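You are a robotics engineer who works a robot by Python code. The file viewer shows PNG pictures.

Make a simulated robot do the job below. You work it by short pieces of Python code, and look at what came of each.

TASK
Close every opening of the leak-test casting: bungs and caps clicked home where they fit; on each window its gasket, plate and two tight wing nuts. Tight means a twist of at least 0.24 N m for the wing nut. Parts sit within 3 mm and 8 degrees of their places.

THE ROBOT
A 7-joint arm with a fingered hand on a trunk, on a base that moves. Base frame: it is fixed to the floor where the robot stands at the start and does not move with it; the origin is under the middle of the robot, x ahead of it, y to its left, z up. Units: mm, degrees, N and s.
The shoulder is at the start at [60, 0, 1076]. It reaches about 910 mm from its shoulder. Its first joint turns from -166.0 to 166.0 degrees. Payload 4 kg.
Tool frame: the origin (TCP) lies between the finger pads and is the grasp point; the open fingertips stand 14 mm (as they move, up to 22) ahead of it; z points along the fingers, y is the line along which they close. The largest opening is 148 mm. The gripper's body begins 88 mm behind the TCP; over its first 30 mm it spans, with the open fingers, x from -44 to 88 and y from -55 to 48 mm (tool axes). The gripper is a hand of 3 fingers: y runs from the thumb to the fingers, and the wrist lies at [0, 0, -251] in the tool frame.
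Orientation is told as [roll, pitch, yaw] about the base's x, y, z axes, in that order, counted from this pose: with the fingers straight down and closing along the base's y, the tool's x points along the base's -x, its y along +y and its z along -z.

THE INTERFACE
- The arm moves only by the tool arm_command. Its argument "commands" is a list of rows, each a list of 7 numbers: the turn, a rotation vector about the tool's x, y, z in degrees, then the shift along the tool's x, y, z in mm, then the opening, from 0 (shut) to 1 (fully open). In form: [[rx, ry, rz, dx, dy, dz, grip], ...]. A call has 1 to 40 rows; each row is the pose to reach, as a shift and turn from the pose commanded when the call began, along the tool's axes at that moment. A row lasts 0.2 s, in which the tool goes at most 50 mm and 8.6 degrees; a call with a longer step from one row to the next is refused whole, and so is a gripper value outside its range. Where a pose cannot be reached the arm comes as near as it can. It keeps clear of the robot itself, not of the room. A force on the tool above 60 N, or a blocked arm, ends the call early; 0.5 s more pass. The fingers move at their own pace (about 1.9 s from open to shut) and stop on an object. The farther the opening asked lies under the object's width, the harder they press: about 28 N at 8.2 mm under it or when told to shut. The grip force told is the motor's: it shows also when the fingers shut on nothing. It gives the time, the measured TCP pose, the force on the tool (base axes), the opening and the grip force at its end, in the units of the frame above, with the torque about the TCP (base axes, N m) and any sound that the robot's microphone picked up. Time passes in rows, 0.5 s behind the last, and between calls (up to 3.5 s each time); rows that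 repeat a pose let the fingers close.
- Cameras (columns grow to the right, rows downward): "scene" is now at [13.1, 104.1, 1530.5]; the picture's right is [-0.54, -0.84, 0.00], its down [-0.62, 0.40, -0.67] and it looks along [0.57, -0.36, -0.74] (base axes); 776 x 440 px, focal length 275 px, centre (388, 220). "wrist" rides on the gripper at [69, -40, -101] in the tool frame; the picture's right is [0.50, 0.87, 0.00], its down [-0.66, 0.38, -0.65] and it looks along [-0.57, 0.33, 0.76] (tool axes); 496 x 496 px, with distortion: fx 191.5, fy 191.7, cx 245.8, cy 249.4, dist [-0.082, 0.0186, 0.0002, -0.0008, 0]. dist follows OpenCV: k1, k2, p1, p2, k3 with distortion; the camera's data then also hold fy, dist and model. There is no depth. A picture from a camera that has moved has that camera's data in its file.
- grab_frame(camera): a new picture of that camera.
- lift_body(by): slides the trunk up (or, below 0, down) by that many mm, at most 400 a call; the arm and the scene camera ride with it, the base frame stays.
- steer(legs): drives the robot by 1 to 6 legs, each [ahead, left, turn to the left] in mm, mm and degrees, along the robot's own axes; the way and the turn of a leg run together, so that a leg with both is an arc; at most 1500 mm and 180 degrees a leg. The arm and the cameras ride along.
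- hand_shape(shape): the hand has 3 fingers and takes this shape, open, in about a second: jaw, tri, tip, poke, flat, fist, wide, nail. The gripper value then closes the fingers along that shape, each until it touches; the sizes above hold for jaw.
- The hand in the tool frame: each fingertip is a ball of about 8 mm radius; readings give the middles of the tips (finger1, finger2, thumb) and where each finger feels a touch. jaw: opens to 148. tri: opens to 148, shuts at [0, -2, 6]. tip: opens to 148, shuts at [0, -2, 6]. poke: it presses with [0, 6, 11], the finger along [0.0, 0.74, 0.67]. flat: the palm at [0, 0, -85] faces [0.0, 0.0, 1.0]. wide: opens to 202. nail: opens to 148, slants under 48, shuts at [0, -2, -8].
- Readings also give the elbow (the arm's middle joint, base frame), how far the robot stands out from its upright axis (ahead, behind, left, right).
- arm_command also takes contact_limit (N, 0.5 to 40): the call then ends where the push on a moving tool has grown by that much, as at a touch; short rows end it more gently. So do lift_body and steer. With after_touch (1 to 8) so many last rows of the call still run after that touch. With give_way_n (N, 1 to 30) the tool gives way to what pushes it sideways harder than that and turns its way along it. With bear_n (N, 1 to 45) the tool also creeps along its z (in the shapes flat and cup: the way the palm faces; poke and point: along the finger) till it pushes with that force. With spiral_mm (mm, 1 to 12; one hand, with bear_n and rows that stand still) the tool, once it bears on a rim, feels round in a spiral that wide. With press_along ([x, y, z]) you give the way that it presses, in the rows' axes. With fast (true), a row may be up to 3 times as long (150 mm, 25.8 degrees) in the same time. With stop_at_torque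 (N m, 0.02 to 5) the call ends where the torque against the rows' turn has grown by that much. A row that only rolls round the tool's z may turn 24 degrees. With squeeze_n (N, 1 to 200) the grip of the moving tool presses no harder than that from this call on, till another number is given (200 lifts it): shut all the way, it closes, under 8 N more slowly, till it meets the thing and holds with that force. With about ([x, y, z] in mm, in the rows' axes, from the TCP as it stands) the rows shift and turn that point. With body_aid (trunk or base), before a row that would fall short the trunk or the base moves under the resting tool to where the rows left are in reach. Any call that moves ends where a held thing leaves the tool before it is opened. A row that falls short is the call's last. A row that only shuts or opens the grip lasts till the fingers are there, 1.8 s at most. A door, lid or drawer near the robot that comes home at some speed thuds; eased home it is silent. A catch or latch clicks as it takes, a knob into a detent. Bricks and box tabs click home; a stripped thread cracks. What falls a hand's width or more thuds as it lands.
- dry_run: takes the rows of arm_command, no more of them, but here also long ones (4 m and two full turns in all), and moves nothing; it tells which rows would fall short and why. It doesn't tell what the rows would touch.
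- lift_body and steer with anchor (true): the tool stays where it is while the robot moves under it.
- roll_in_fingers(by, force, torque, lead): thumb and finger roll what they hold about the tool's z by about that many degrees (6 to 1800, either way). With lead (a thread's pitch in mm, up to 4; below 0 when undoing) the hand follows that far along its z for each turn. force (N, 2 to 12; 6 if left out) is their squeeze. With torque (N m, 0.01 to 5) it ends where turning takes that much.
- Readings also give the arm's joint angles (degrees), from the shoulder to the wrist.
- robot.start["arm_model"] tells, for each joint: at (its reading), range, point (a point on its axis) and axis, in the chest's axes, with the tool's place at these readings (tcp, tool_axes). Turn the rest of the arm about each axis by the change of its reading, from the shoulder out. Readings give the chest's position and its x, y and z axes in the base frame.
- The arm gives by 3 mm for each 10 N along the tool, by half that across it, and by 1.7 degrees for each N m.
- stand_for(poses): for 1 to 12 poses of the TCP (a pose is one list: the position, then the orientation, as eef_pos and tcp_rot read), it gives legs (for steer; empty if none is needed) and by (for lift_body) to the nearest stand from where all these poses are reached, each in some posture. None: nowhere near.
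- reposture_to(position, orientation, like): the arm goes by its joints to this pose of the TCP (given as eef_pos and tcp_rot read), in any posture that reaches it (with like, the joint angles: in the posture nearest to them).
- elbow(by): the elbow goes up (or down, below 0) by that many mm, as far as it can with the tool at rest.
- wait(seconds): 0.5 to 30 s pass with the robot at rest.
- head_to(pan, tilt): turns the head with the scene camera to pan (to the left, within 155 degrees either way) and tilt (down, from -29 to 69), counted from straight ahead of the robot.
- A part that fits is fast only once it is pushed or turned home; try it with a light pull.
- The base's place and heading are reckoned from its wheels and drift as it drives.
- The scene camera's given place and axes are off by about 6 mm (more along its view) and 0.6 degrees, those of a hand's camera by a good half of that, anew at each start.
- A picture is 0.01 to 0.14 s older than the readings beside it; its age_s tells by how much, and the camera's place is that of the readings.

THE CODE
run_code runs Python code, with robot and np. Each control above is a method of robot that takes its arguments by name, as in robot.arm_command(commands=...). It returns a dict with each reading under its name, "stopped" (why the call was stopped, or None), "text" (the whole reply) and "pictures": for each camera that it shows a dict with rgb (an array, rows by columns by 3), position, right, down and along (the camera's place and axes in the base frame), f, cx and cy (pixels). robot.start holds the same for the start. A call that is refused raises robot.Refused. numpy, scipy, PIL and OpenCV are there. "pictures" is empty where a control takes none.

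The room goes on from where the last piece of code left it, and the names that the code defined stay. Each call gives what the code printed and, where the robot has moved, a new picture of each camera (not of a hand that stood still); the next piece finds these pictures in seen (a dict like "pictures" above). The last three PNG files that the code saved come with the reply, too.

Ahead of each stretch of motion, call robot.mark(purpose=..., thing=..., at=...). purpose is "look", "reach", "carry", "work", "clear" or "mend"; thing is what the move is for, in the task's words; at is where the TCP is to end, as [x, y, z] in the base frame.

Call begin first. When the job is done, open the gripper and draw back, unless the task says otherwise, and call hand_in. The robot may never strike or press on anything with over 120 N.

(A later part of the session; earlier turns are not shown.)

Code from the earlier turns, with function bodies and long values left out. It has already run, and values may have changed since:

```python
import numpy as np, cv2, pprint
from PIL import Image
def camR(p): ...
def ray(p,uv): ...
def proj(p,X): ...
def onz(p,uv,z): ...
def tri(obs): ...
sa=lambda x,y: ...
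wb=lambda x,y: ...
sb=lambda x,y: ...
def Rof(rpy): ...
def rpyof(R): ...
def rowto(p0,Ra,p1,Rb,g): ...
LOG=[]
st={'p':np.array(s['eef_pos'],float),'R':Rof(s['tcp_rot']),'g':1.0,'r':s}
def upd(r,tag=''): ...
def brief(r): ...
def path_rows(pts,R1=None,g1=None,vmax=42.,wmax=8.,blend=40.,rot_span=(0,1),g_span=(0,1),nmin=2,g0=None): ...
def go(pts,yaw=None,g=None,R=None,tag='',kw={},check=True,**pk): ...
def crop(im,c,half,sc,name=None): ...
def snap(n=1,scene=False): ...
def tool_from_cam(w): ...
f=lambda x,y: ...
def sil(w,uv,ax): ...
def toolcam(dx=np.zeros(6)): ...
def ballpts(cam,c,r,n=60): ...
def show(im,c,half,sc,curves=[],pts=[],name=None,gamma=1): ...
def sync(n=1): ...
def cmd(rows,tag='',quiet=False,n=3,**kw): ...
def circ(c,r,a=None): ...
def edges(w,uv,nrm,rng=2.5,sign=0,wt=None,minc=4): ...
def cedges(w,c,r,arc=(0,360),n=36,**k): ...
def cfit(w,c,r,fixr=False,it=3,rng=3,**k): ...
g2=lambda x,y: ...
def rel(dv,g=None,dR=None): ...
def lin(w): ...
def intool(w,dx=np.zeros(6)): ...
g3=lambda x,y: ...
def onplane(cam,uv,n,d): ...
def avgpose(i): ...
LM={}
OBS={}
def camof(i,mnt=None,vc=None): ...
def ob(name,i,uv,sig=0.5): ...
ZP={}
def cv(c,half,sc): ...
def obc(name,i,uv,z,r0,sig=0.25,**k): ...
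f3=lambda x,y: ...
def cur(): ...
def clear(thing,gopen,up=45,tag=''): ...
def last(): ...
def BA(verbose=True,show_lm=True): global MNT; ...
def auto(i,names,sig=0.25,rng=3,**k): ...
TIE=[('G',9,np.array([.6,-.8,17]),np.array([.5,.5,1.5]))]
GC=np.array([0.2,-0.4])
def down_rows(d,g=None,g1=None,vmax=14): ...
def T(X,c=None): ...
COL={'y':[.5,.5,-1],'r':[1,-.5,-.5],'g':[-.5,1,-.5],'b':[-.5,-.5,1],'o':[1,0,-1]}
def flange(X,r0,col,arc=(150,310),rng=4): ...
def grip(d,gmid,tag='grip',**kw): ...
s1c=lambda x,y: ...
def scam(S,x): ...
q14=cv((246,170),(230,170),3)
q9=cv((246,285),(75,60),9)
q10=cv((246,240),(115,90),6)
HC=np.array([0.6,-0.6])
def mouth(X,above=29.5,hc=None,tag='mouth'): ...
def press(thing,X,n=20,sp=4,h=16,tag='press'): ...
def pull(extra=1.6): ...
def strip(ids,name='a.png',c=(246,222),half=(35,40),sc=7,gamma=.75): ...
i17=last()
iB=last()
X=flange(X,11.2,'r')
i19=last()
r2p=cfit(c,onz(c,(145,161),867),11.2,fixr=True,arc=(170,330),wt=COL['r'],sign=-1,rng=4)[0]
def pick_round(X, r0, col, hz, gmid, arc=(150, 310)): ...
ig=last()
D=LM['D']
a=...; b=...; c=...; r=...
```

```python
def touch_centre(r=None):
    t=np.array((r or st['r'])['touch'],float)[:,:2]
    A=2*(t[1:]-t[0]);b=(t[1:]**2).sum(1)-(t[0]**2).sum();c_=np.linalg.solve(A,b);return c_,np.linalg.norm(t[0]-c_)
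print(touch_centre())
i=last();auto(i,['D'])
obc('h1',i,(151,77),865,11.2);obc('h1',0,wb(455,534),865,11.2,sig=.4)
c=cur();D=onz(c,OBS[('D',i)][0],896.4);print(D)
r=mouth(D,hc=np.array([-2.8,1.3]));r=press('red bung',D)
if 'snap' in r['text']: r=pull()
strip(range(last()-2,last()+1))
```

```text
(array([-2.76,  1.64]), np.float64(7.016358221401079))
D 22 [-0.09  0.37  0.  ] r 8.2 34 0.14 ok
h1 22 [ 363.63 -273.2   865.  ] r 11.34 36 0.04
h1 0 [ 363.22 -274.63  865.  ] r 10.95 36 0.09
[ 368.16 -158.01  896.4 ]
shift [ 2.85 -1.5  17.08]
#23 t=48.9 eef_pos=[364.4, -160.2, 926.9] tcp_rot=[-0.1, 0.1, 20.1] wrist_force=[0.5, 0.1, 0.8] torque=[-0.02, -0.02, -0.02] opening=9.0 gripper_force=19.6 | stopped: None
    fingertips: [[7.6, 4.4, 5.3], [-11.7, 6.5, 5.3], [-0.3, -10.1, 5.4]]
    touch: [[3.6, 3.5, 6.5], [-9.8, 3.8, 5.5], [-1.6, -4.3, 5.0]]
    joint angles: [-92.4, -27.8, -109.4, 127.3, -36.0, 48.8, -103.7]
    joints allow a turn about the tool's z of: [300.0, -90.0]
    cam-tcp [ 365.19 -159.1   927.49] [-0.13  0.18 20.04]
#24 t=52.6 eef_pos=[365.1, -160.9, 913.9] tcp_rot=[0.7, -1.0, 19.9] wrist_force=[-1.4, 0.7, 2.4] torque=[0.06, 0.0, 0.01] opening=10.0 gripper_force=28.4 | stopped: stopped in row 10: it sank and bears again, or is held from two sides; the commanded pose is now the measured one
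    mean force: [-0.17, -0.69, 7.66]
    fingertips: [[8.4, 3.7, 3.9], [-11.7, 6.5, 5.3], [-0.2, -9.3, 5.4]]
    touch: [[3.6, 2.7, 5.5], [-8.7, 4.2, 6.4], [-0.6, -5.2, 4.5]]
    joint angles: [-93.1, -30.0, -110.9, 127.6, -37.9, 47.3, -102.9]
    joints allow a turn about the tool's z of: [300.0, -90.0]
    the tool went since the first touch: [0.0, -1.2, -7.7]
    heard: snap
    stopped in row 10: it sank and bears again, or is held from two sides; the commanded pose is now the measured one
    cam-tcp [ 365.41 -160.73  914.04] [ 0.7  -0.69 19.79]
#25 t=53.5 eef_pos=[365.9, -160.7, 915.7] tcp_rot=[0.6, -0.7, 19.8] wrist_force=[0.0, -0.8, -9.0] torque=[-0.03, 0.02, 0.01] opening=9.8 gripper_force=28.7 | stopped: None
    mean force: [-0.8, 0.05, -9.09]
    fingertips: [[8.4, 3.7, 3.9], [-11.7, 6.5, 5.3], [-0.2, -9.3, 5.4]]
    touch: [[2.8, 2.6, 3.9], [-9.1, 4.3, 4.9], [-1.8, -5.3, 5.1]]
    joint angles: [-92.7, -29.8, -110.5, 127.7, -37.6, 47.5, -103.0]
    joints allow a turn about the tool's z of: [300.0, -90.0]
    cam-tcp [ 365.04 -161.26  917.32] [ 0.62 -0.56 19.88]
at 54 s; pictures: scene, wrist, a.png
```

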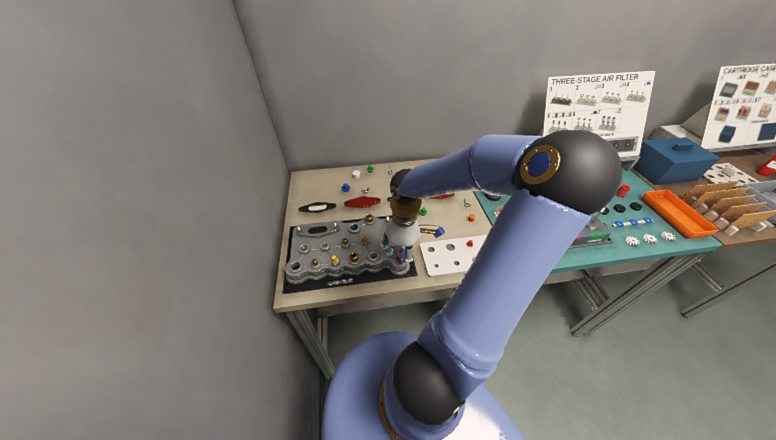

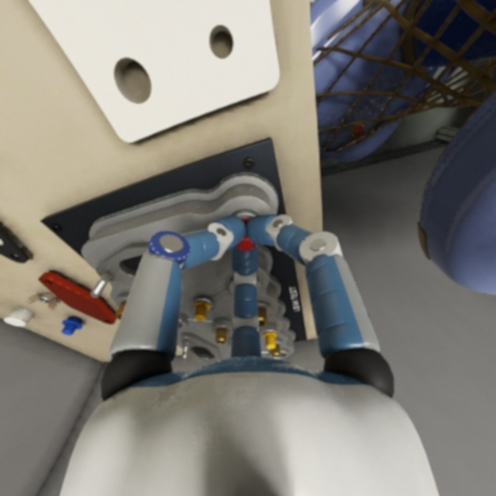

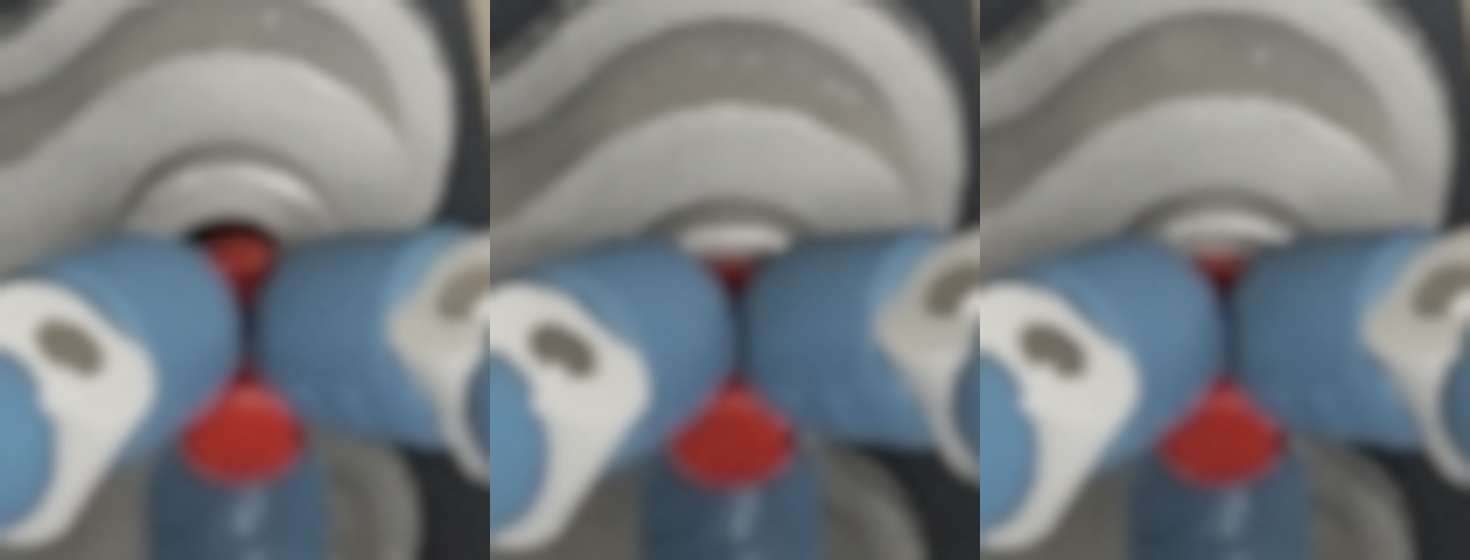

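```python
snap(8)
A=LOG[24]['w']['rgb'].astype(float);B_=LOG[25]['w']['rgb'].astype(float)
for v in range(206,226): print(v,A[v,245:248].mean(0).round(),B_[v,245:248].mean(0).round())
for v in range(244,255): print(v,A[v,245:248].mean(0).round(),B_[v,245:248].mean(0).round())
for i in (24,25):
    w=camof(i);print(cfit(lin(w),[363.6,-273.2,865],11.3)[:2],proj(w,cfit(lin(w),[363.6,-273.2,865],11.3)[0]))
strip([24,25],half=(20,26),sc=18,c=(246,228))
```

```text
206 [143. 141. 135.] [141. 139. 133.]
207 [141. 139. 133.] [134. 132. 126.]
208 [135. 134. 128.] [118. 117. 111.]
209 [123. 121. 116.] [101. 100.  94.]
210 [103. 101.  96.] [96. 95. 89.]
211 [91. 89. 83.] [105. 103.  97.]
212 [92. 90. 84.] [130. 128. 122.]
213 [102. 100.  94.] [157. 155. 148.]
214 [134. 132. 125.] [154. 151. 145.]
215 [160. 157. 151.] [127. 124. 118.]
216 [150. 144. 138.] [108. 101.  96.]
217 [122. 110. 105.] [101.  87.  82.]
218 [95. 75. 71.] [91. 64. 60.]
219 [74. 43. 41.] [76. 39. 37.]
220 [59. 25. 25.] [64. 26. 26.]
221 [47. 18. 20.] [49. 19. 23.]
222 [36. 18. 23.] [38. 21. 27.]
223 [33. 25. 34.] [35. 29. 38.]
224 [33. 34. 44.] [34. 36. 48.]
225 [33. 40. 52.] [34. 43. 56.]
244 [124.  25.  21.] [123.  25.  21.]
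245 [122.  24.  20.] [122.  25.  21.]
246 [120.  24.  20.] [121.  25.  21.]
247 [119.  24.  20.] [119.  25.  21.]
248 [114.  24.  21.] [114.  25.  22.]
249 [106.  26.  26.] [104.  28.  28.]
250 [95. 35. 40.] [92. 39. 44.]
251 [82. 50. 59.] [79. 53. 63.]
252 [70. 63. 75.] [69. 65. 78.]
253 [65. 72. 86.] [66. 74. 89.]
254 [64. 77. 91.] [66. 80. 94.]
(array([ 363.37, -273.43,  865.  ]), np.float64(11.342169780506074)) [[131.62  82.03]]
(array([ 363.73, -274.29,  865.  ]), np.float64(11.416206960655368)) [[132.62  81.64]]
at 54 s; pictures: a.png
```

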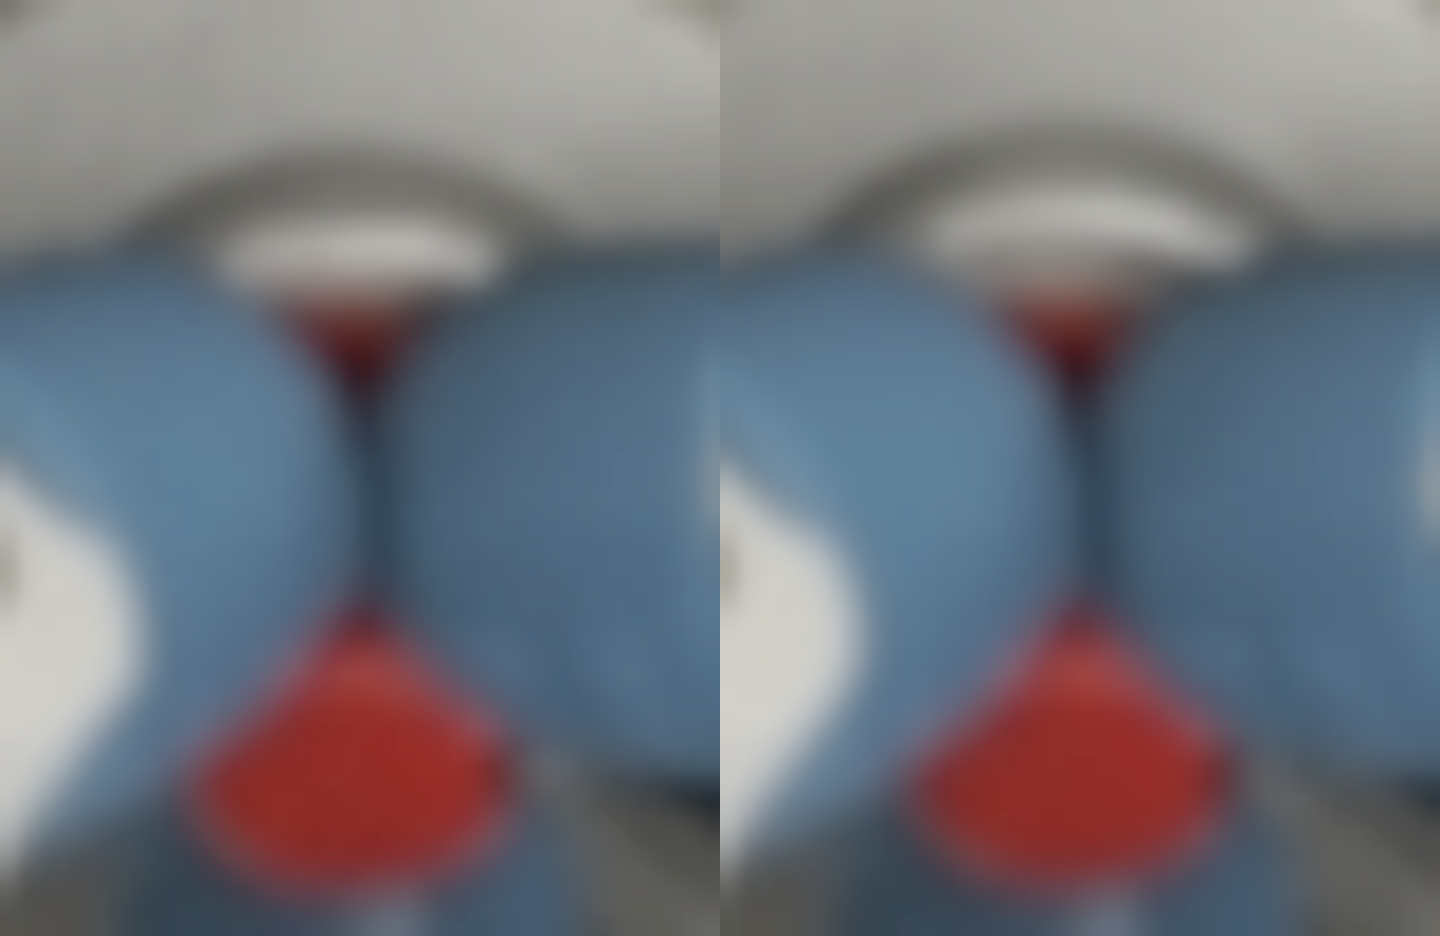

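```python
r=cmd([[0,0,0,0,0,2.5,0],[0,0,0,0,0,5,0],[0,0,0,0,0,6.5,0],[0,0,0,0,0,6.5,0],[0,0,0,0,0,6.5,0]],'reseat D')
C_=LOG[-1]['w']['rgb'].astype(float)
for v in range(208,221): print(v,A[v,245:248].mean(0).round(),C_[v,245:248].mean(0).round())
strip([24,25,last()],half=(20,26),sc=12,c=(246,228))
```

```text
#26 t=54.6 eef_pos=[365.0, -161.4, 914.8] tcp_rot=[0.5, -0.8, 19.8] wrist_force=[-1.4, -1.0, 8.8] torque=[-0.02, 0.02, 0.03] opening=9.9 gripper_force=28.1 | stopped: None
    mean force: [-2.68, -0.88, 9.33]
    fingertips: [[8.4, 3.7, 3.9], [-11.7, 6.5, 5.3], [-0.2, -9.3, 5.4]]
    touch: [[3.5, 1.3, 6.2], [-8.9, 3.4, 5.8], [-1.0, -4.5, 5.3]]
    joint angles: [-93.2, -30.0, -110.9, 127.7, -38.1, 47.3, -102.5]
    joints allow a turn about the tool's z of: [290.0, -90.0]
    cam-tcp [ 364.84 -159.79  915.14] [ 0.48 -0.74 19.75]
208 [135. 134. 128.] [133. 132. 126.]
209 [123. 121. 116.] [116. 114. 108.]
210 [103. 101.  96.] [98. 96. 90.]
211 [91. 89. 83.] [93. 92. 86.]
212 [92. 90. 84.] [103. 101.  95.]
213 [102. 100.  94.] [136. 134. 127.]
214 [134. 132. 125.] [168. 164. 158.]
215 [160. 157. 151.] [162. 157. 150.]
216 [150. 144. 138.] [131. 123. 118.]
217 [122. 110. 105.] [111.  96.  92.]
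218 [95. 75. 71.] [95. 70. 67.]
219 [74. 43. 41.] [78. 42. 41.]
220 [59. 25. 25.] [65. 28. 28.]
at 55 s; pictures: scene, wrist, a.png
```

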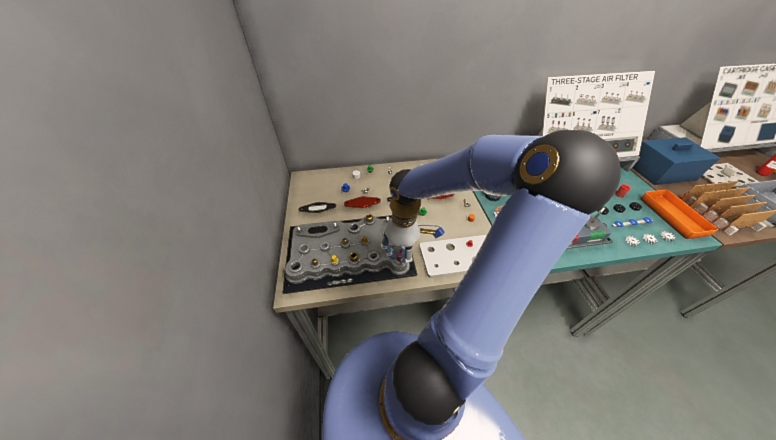

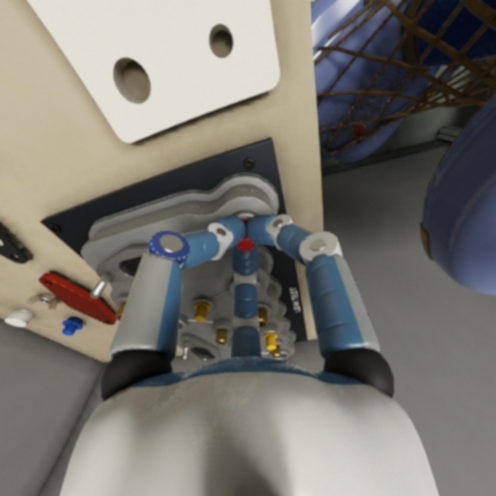

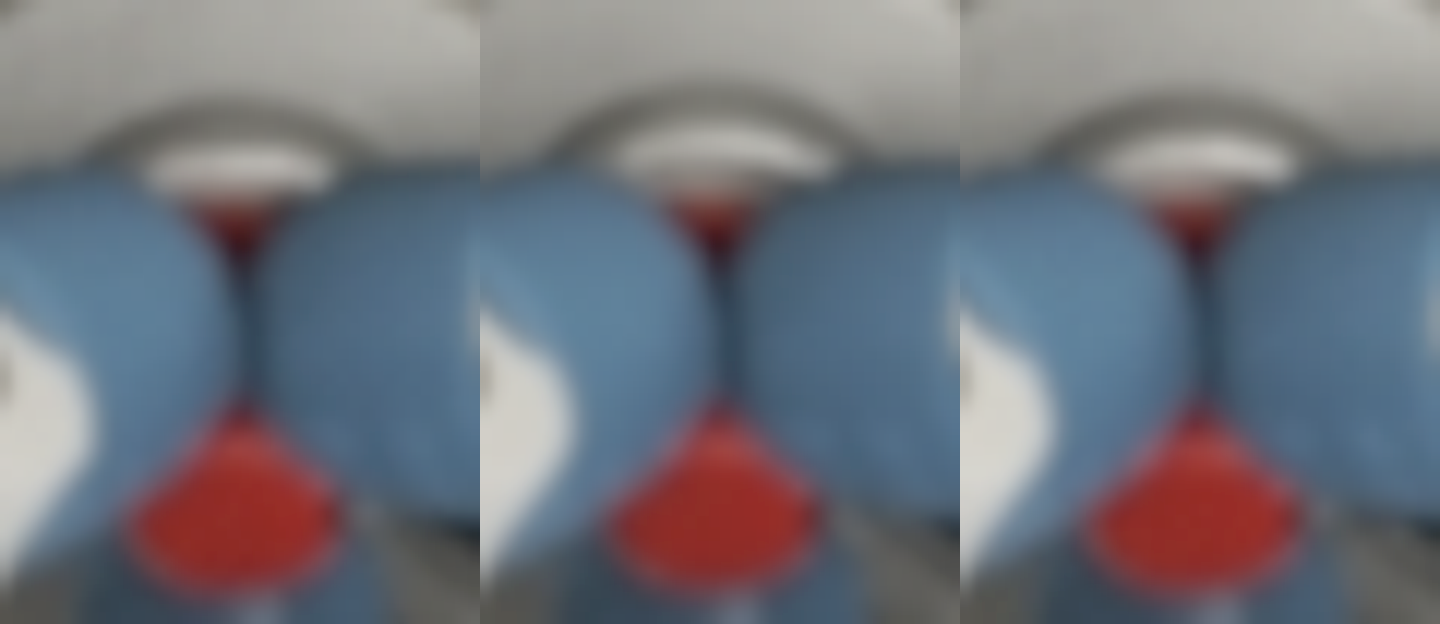

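```python
r=cmd([[0,0,0,0,0,0,0]]*6,'press D again',bear_n=20)
C_=LOG[-1]['w']['rgb'].astype(float)
for v in range(208,221): print(v,A[v,245:248].mean(0).round(),C_[v,245:248].mean(0).round())
strip([24,26,last()],half=(20,26),sc=12,c=(246,228))
```

```text
#27 t=56.0 eef_pos=[365.6, -160.5, 914.4] tcp_rot=[0.5, -1.0, 19.8] wrist_force=[-3.6, -2.0, 21.7] torque=[0.1, 0.0, 0.01] opening=10.3 gripper_force=28.0 | stopped: None
    mean force: [-3.53, -1.95, 18.12]
    fingertips: [[8.4, 3.7, 3.9], [-11.7, 6.5, 5.3], [-0.2, -9.3, 5.4]]
    touch: [[4.8, 2.2, 5.8], [-9.3, 4.4, 6.9], [-1.3, -5.6, 6.0]]
    joint angles: [-93.3, -30.2, -111.0, 127.7, -38.4, 47.1, -102.3]
    joints allow a turn about the tool's z of: [290.0, -90.0]
    cam-tcp [ 365.15 -159.04  914.09] [ 0.48 -0.86 19.85]
208 [135. 134. 128.] [135. 134. 128.]
209 [123. 121. 116.] [119. 119. 113.]
210 [103. 101.  96.] [100.  99.  93.]
211 [91. 89. 83.] [91. 89. 83.]
212 [92. 90. 84.] [94. 91. 86.]
213 [102. 100.  94.] [110. 108. 102.]
214 [134. 132. 125.] [143. 140. 133.]
215 [160. 157. 151.] [159. 155. 149.]
216 [150. 144. 138.] [140. 133. 127.]
217 [122. 110. 105.] [111.  98.  94.]
218 [95. 75. 71.] [89. 67. 64.]
219 [74. 43. 41.] [72. 40. 39.]
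220 [59. 25. 25.] [59. 26. 27.]
at 56 s; pictures: scene, wrist, a.png
```

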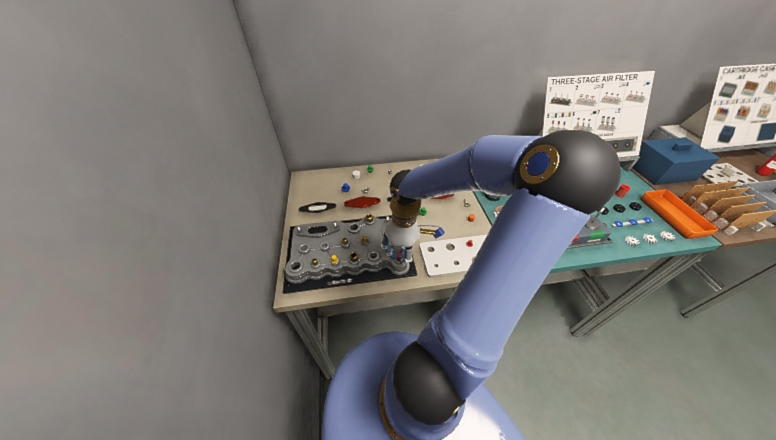

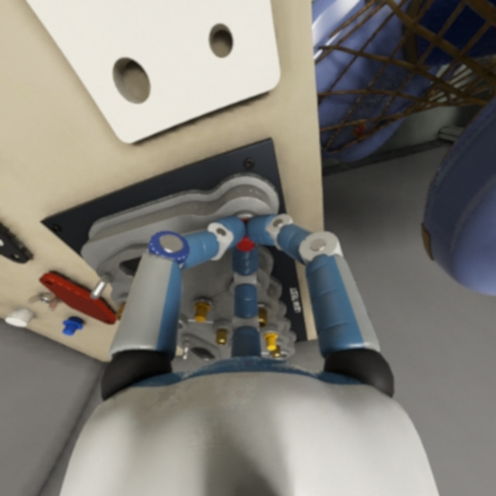

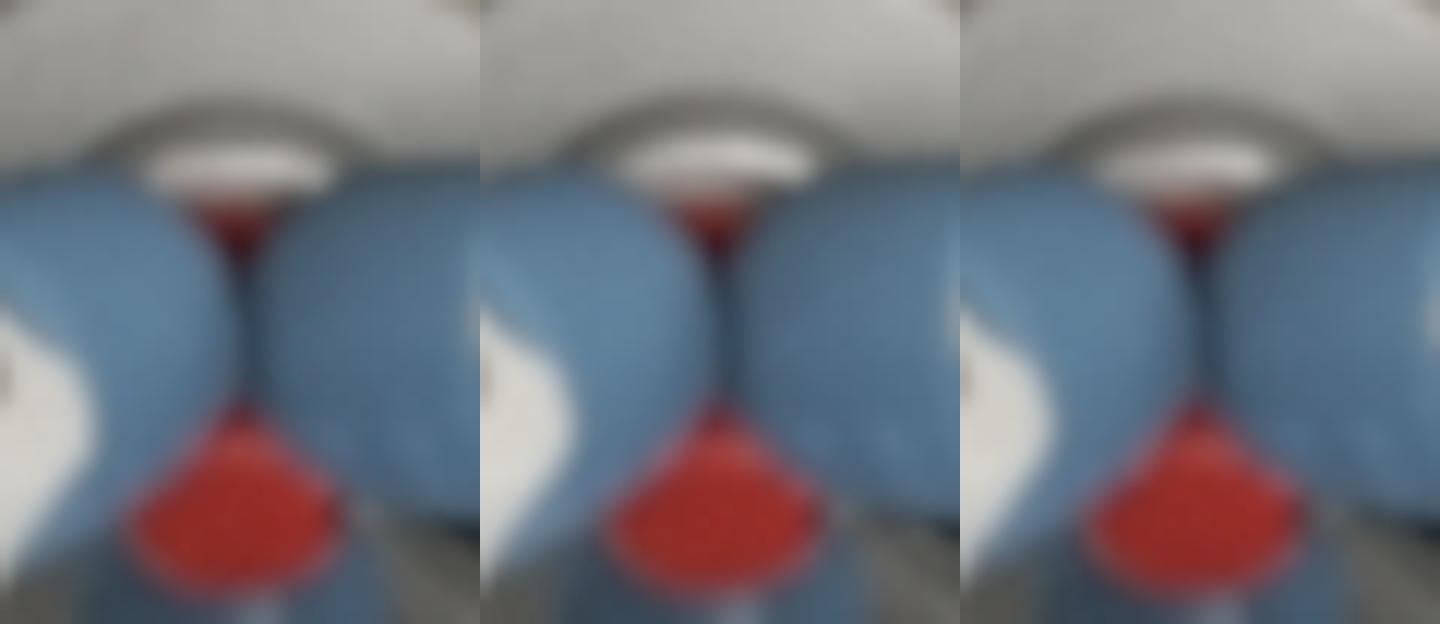

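```python
def clear(thing,gopen,up=45,tag='',unload=0):
    cur();p=st['p'];robot.mark(purpose='clear',thing=thing,at=[float(x) for x in p+[0,0,up]])
    rows=path_rows([p+[0,0,up]],None,gopen,g0=gopen,vmax=25)
    for q in rows: q[5]-=unload
    rows=([[0,0,0,0,0,-unload,st['g']]] if unload else [])+[[0,0,0,0,0,-unload,gopen]]+rows
    return cmd(rows,'clear '+tag)
def pull(d=2.8):
    g=st['g'];return cmd([[0,0,0,0,0,-d/2,g],[0,0,0,0,0,-d,g],[0,0,0,0,0,-d,g],[0,0,0,0,0,-d,g]],'pull')
r=clear('red bung',0.26,40,'D',unload=6);iD=last()
X=r2p.copy()
robot.mark(purpose='reach',thing='red bung',at=[float(X[0]),float(X[1]),881])
r=go([[X[0]+10,X[1]+45,955],[X[0],X[1],907]],yaw=20,g=0.26,tag='pre r2',blend=70)
X=flange(X,11.3,'r');c=cur();cD=camof(iD)
a=show(LOG[iD]['w']['rgb'],(246,205),(45,45),8,[proj(cD,circ(LM['D']+[0,0,2],11.3))]);b=show(c['rgb'],(246,215),(45,45),8,[proj(c,circ(X,11.3))])
Image.fromarray(np.hstack([a,b])).save('a.png')
auto(iB,['C','H']);
show(LOG[iB]['w']['rgb'],(246,250),(115,90),6,name='b.png',gamma=.7)
```

```text
#28 t=58.3 eef_pos=[367.0, -161.1, 953.5] tcp_rot=[0.7, -0.9, 19.9] wrist_force=[-1.0, -0.3, -0.5] torque=[-0.01, 0.02, 0.0] opening=39.3 gripper_force=0.0 | stopped: None
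    fingertips: [[24.0, 14.4, 5.3], [-23.5, 14.1, 6.5], [0.3, -27.8, 5.1]]
    joint angles: [-86.3, -27.1, -102.5, 125.3, -32.6, 52.9, -106.7]
    joints allow a turn about the tool's z of: [300.0, -100.0]
    cam-tcp [ 366.57 -159.73  952.25] [ 0.52 -0.72 19.88]
#29 t=60.5 eef_pos=[315.0, -388.9, 908.2] tcp_rot=[0.3, 0.1, 20.0] wrist_force=[0.6, 0.3, -0.5] torque=[-0.01, 0.01, 0.0] opening=39.3 gripper_force=0.0 | stopped: None
    fingertips: [[24.0, 14.4, 5.3], [-23.5, 14.1, 6.5], [0.3, -27.8, 5.1]]
    joint angles: [-80.7, -46.6, -119.0, 101.9, -46.6, 61.2, -131.0]
    joints allow a turn about the tool's z of: [320.0, -50.0]
    cam-tcp [ 314.08 -387.88  907.89] [ 0.12  0.16 20.04]
flange [ 313.56 -389.49  867.  ] 36 0.21 tool [ 1.2  -0.85 41.05]
C 18 [0.77 0.39 0.  ] r 10.92 36 0.05 ok
H 18 [0.28 0.49 0.  ] r 13.53 36 0.17 ok
at 60 s; pictures: scene, wrist, a.png, b.png
```

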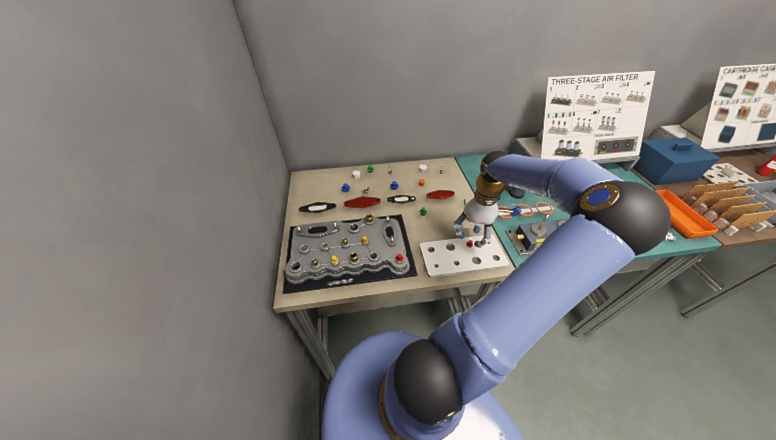

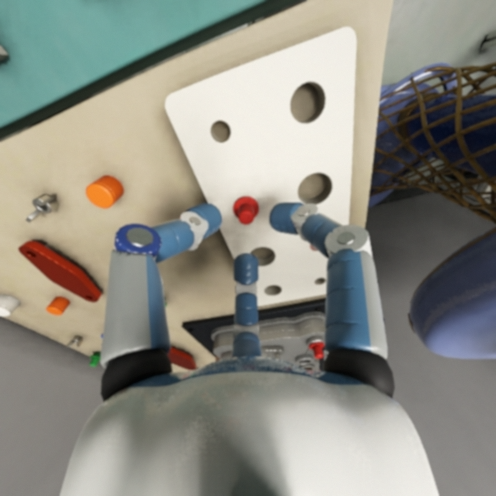

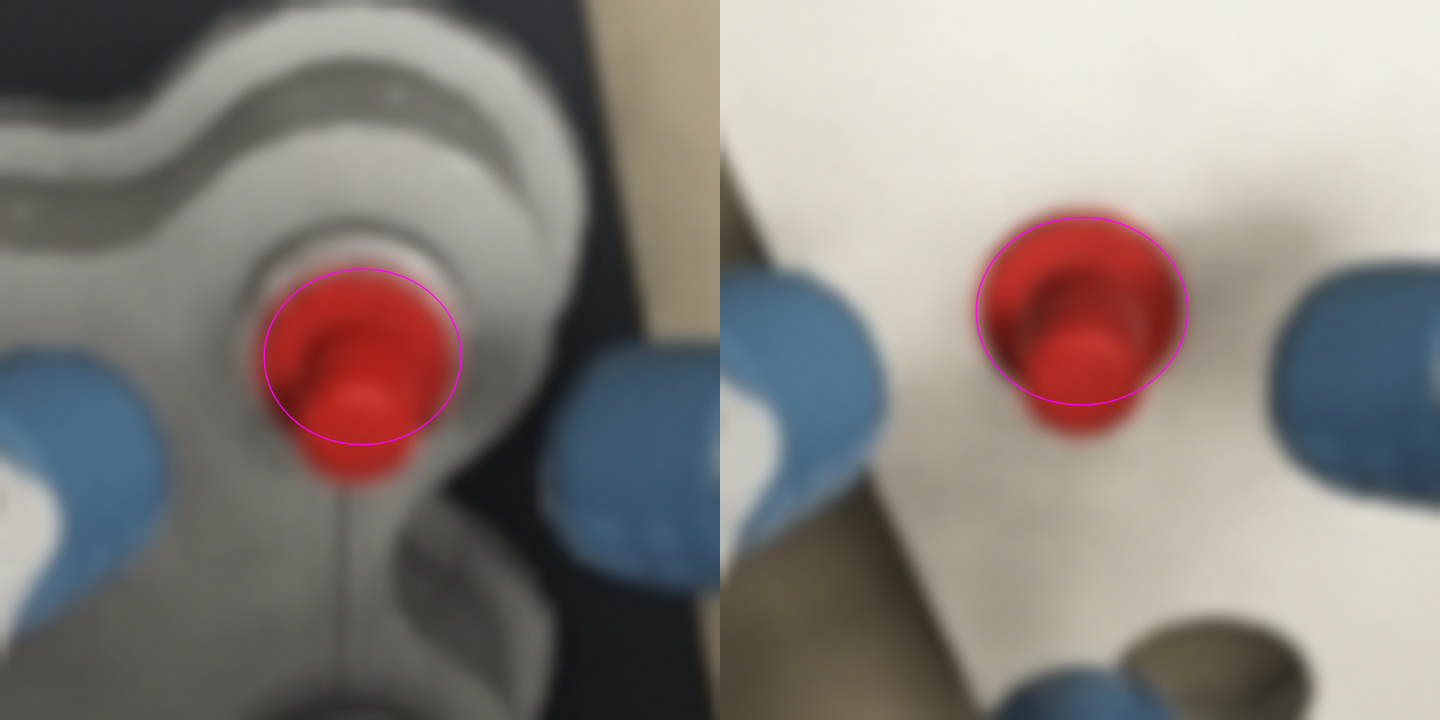

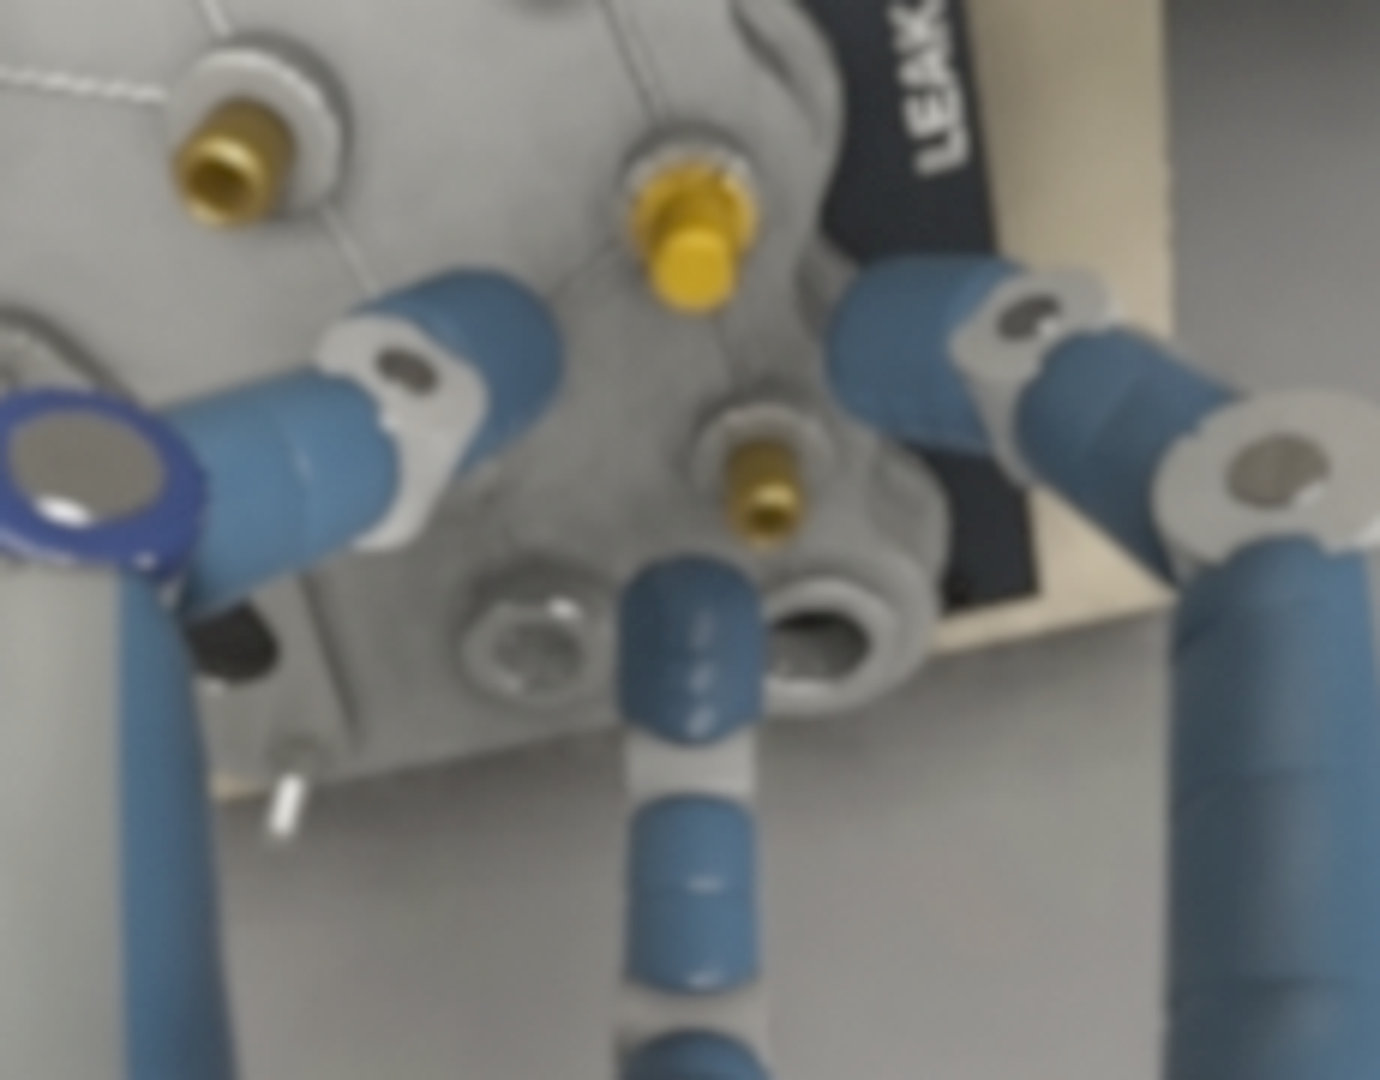

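```python
q18=cv((246,250),(115,90),6)
ob('c',iB,q18(218,182),.35);ob('a',iB,q18(767,516),.4);ob('E',iB,q18(533,652),.5);ob('mc3',iB,q18(1040,597),.6);ob('s1',iB,q18(281,838),.8)
ZP['mc3']=(856,3);ZP['B']=(902,1);ZP['D']=(897.5,1)
auto(last(),['h3'],rng=4);obc('h4',last(),(308,102),865,11.2);obc('h2',last(),(263,255),865,14,arc=(250,400),sig=.5)
BA(show_lm=['G','C','D','B','H','E','A','F','a','c','d','s2','s3','s4'])
X=flange(X,11.3,'r')
r=pick_round(X,11.3,'r',14.3,0.19)
ig=last();F=LM['F']
if r['gripper_force']>8 and 'touch' in r:
    robot.mark(purpose='carry',thing='red bung',at=[float(F[0]),float(F[1]),float(F[2]+16)])
    cur();p=st['p']
    r=go([[p[0],p[1],985],[F[0],F[1],985],[F[0],F[1],F[2]+48]],yaw=20,tag='pre F',blend=55,kw=dict(n=5))
    c=cur();print(touch_centre())
    a=show(LOG[ig]['w']['rgb'],(246,215),(45,45),8,gamma=.75);b=show(c['rgb'],(246,215),(45,45),8,[proj(c,circ(F,8.4))],gamma=.75)
    Image.fromarray(np.hstack([a,b])).save('a.png')
    show(c['rgb'],(246,170),(230,170),3,name='b.png')
```

```text
h3 29 [-0.6  -1.98  0.  ] r 14.27 36 0.06 ok
h4 29 [ 235.17 -422.45  865.  ] r 11.28 36 0.02
h2 29 [ 337.92 -334.35  865.  ] r 13.91 15 0.04
mount [ 2.11 -3.   -4.51 -0.26  0.59  0.11] +- [0.53 0.44 0.6  0.12 0.13 0.14] cost 30.9 n 144
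big residuals {}
last views {19: [-0.33, 0.45, -0.1, 0.01, 0.0, 0.0], 22: [0.12, -0.27, 0.03, -0.01, -0.0, 0.01], 29: [0.32, 0.83, 0.64, 0.01, -0.0, -0.02]}
G [ 477.9  -106.02  895.84] [0.44 0.46 0.55]
C [ 416.6  -101.17  897.21] [0.46 0.46 0.66]
D [ 367.93 -158.52  897.58] [0.57 0.53 0.75]
B [456.21   1.17 901.88] [0.49 0.54 0.65]
H [ 542.55 -103.44  898.85] [1.1  0.6  1.25]
E [546.36  56.9  901.06] [1.24 1.51 1.41]
A [505.82 105.03 891.07] [2.42 4.45 3.79]
F [520.36   2.77 903.32] [1.67 2.81 2.39]
a [480.38  51.41 912.6 ] [1.31 2.19 2.55]
c [498.89 -52.34 917.48] [0.61 0.54 0.8 ]
d [ 544.02 -162.05  914.45] [1.56 0.63 1.89]
s2 [571.35 -54.2  922.6 ] [1.51 0.78 1.2 ]
s3 [ 509.5  -206.51  918.68] [2.29 1.08 3.53]
s4 [ 429.64 -172.01  924.57] [0.48 0.53 1.67]
flange [ 314.06 -388.2   867.  ] 36 0.17 tool [ 0.88 -0.49 41.69]
#30 t=61.5 eef_pos=[314.1, -389.3, 879.5] tcp_rot=[0.2, 0.0, 19.9] wrist_force=[-0.1, -1.0, -0.2] torque=[-0.01, 0.02, -0.02] opening=39.3 gripper_force=0.0 | stopped: None
    fingertips: [[24.0, 14.4, 5.3], [-23.5, 14.1, 6.5], [0.3, -27.8, 5.1]]
    joint angles: [-81.9, -49.3, -121.3, 102.9, -49.7, 58.2, -129.1]
    joints allow a turn about the tool's z of: [310.0, -50.0]
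    cam-tcp [ 313.61 -387.12  878.74] [ 0.19  0.16 19.97]
flange [ 313.78 -388.36  867.  ] 36 0.1 tool [ 0.1  -0.15 12.12]
correction [-0.1   0.25 -2.  ]
#31 t=63.4 eef_pos=[313.8, -387.8, 882.0] tcp_rot=[0.1, 0.0, 19.9] wrist_force=[0.4, 0.0, -0.2] torque=[-0.02, 0.01, 0.01] opening=9.1 gripper_force=27.7 | stopped: None
    fingertips: [[8.8, 5.9, 4.8], [-8.6, 6.4, 4.9], [0.2, -11.2, 5.4]]
    touch: [[6.1, 2.7, 6.4], [-6.1, 2.8, 6.0], [0.5, -6.5, 4.8]]
    joint angles: [-81.7, -49.0, -121.0, 102.9, -49.4, 58.5, -129.2]
    joints allow a turn about the tool's z of: [310.0, -50.0]
    cam-tcp [ 313.52 -388.41  881.44] [ 0.13  0.12 19.96]
#32 t=67.1 eef_pos=[519.2, 3.1, 952.2] tcp_rot=[0.1, 0.1, 19.9] wrist_force=[0.4, 0.0, -0.7] torque=[0.0, 0.03, 0.01] opening=9.5 gripper_force=28.1 | stopped: None
    fingertips: [[9.0, 5.0, 4.4], [-8.6, 6.4, 4.9], [0.2, -11.2, 5.4]]
    touch: [[4.8, 2.8, 5.1], [-5.6, 2.8, 4.6], [-0.5, -7.4, 4.7]]
    joint angles: [-136.5, -40.6, -118.0, 100.7, -39.7, 64.0, -78.3]
    joints allow a turn about the tool's z of: [260.0, -110.0]
    cam-tcp [518.83   4.67 952.71] [ 0.08  0.37 19.96]
(array([-0.4 , -0.98]), np.float64(6.425778162993179))
at 67 s; pictures: scene, wrist, a.png, b.png
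```

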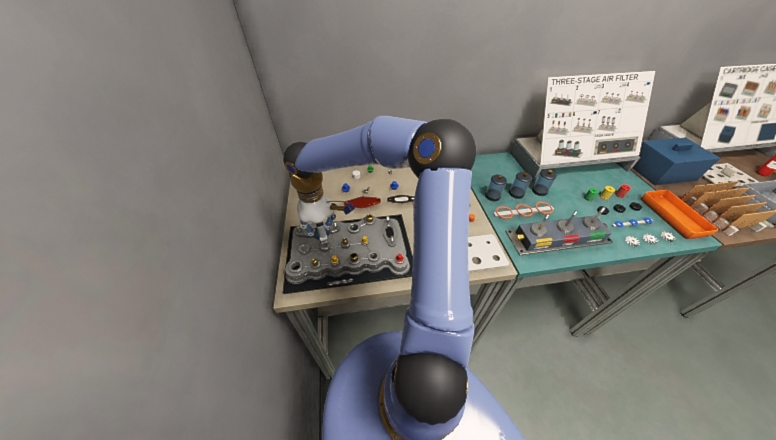

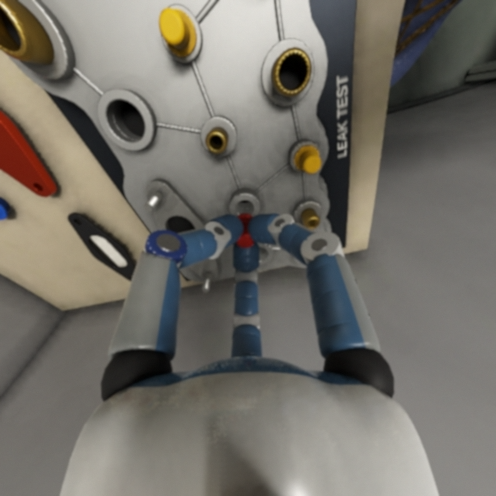

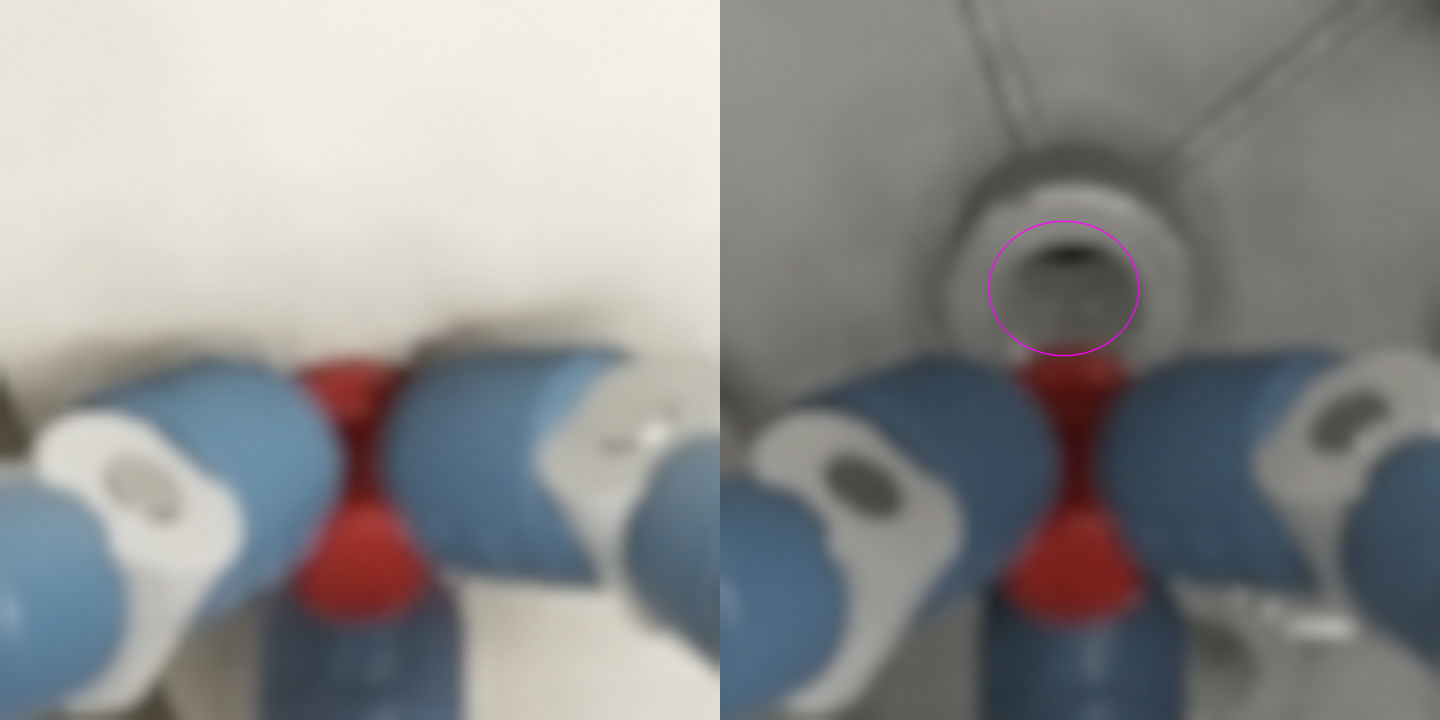

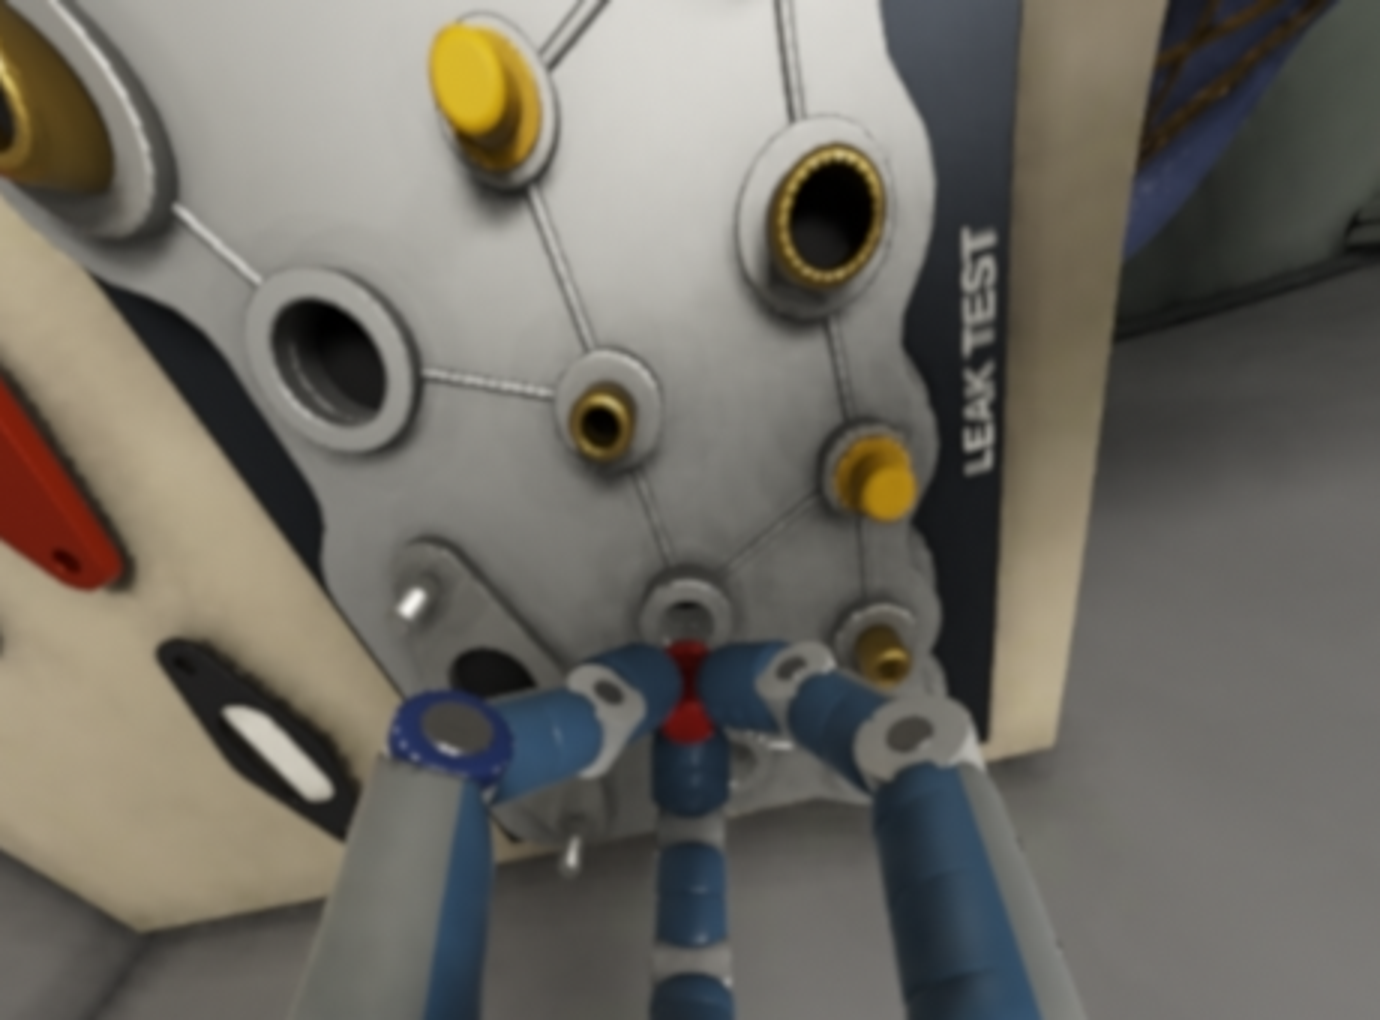

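```python
i=last();q32=cv((246,170),(230,170),3);q8=cv((246,215),(45,45),8)
auto(i,['H'],rng=3)
ob('c',i,q32(601,427),.3);ob('b',i,q32(831,213),.3);ob('a',i,q32(887,663),.4);ob('s2',i,q32(400,616),.8);ob('s1',i,q32(569,868),.8);ob('mc3',i,q32(988,742),.7)
c=cur();ct,rr,e,res=cfit(lin(c),onz(c,q8(1070-720,298),903),13.5,arc=(130,330),sign=-1,rng=2);print('boss',ct,rr,res)
ci,ri,e,res=cfit(lin(c),ct,8.2,arc=(170,290),sign=1,rng=2,fixr=True);print('bore',ci,ri,res)
ob('F',i,proj(c,(ct+ci)/2)[0],.4)
BA(show_lm=['F','E','a','b','c','s1','s2','H'])
F=LM['F'];c=cur()
r=mouth(F,hc=np.array([0.1,-0.7]));r=press('red bung',F)
if 'snap' in r['text']: r=pull()
strip(range(last()-2,last()+1))
```

```text
H 32 [-0.41  0.49  0.  ] r 13.72 36 0.15 ok
boss [520.47   4.33 903.  ] 13.476516822490682 0.12718071778345852
bore [520.97   4.83 903.  ] 8.2 0.09044565315117925
mount [ 2.06 -2.99 -4.53 -0.24  0.59  0.09] +- [0.52 0.44 0.58 0.12 0.13 0.14] cost 39.4 n 158
big residuals {('a', 14): [-1.1, -1.5]}
last views {22: [0.11, -0.26, 0.02, -0.01, -0.0, 0.01], 29: [0.34, 0.82, 0.66, 0.01, -0.0, -0.02], 32: [0.16, -0.37, 0.48, 0.02, 0.0, -0.0]}
F [521.53   4.98 901.5 ] [0.75 0.93 1.22]
E [546.32  57.   900.85] [1.19 1.47 1.39]
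a [479.84  50.19 913.01] [0.71 1.32 1.57]
b [438.3  -50.29 911.49] [0.47 0.48 1.1 ]
c [499.16 -51.87 916.93] [0.53 0.5  0.76]
s1 [617.42  48.32 921.43] [7.12 4.59 5.84]
s2 [570.63 -54.48 922.82] [1.22 0.66 1.13]
H [ 542.58 -103.41  898.71] [0.79 0.55 1.  ]
shift [-3.01  1.19 21.93]
#33 t=68.1 eef_pos=[523.8, 4.2, 932.3] tcp_rot=[-0.2, -0.3, 20.0] wrist_force=[-0.2, 0.7, 10.4] torque=[0.06, -0.03, -0.02] opening=9.9 gripper_force=27.6 | stopped: None
    fingertips: [[9.0, 5.0, 4.4], [-8.6, 6.4, 4.9], [0.2, -11.2, 5.4]]
    touch: [[5.4, 3.4, 5.3], [-5.6, 2.5, 5.9], [-0.9, -7.4, 5.1]]
    joint angles: [-138.4, -41.9, -120.6, 101.5, -41.3, 61.0, -77.3]
    joints allow a turn about the tool's z of: [260.0, -110.0]
    cam-tcp [524.17   4.53 931.99] [-0.29 -0.24 19.97]
#34 t=80.2 eef_pos=[520.7, 3.7, 919.5] tcp_rot=[-0.8, 0.7, 19.8] wrist_force=[-0.9, -0.7, 3.0] torque=[0.03, 0.01, -0.05] opening=10.5 gripper_force=27.8 | stopped: stopped in row 10: it sank and bears again, or is held from two sides; the commanded pose is now the measured one
    mean force: [0.1, 0.18, 5.14]
    fingertips: [[9.0, 5.0, 4.4], [-9.5, 5.3, 5.1], [-0.5, -12.0, 5.0]]
    touch: [[4.0, 3.1, 5.3], [-5.3, 2.5, 6.5], [-0.5, -7.2, 4.6]]
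    joint angles: [-138.9, -43.5, -120.4, 101.9, -43.7, 61.7, -75.0]
    joints allow a turn about the tool's z of: [260.0, -110.0]
    the tool went since the first touch: [-2.9, 0.1, -11.0]
    heard: snap
    stopped in row 10: it sank and bears again, or is held from two sides; the commanded pose is now the measured one
    cam-tcp [521.16   5.47 920.19] [-0.94  0.9  19.77]
#35 t=81.1 eef_pos=[521.0, 3.6, 919.7] tcp_rot=[-0.9, 1.0, 19.7] wrist_force=[-4.4, 0.1, -2.8] torque=[0.02, 0.02, 0.01] opening=10.5 gripper_force=28.2 | stopped: None
    mean force: [-3.73, -0.67, -1.75]
    fingertips: [[9.0, 5.0, 4.4], [-9.4, 6.0, 5.1], [-0.5, -12.0, 5.0]]
    touch: [[5.1, 4.2, 5.2], [-5.8, 3.1, 5.3], [-0.4, -7.3, 5.3]]
    joint angles: [-139.0, -43.7, -120.4, 101.7, -43.7, 62.0, -75.0]
    joints allow a turn about the tool's z of: [260.0, -110.0]
    cam-tcp [519.68   4.89 921.06] [-0.9   1.03 19.69]
at 81 s; pictures: scene, wrist, a.png
```

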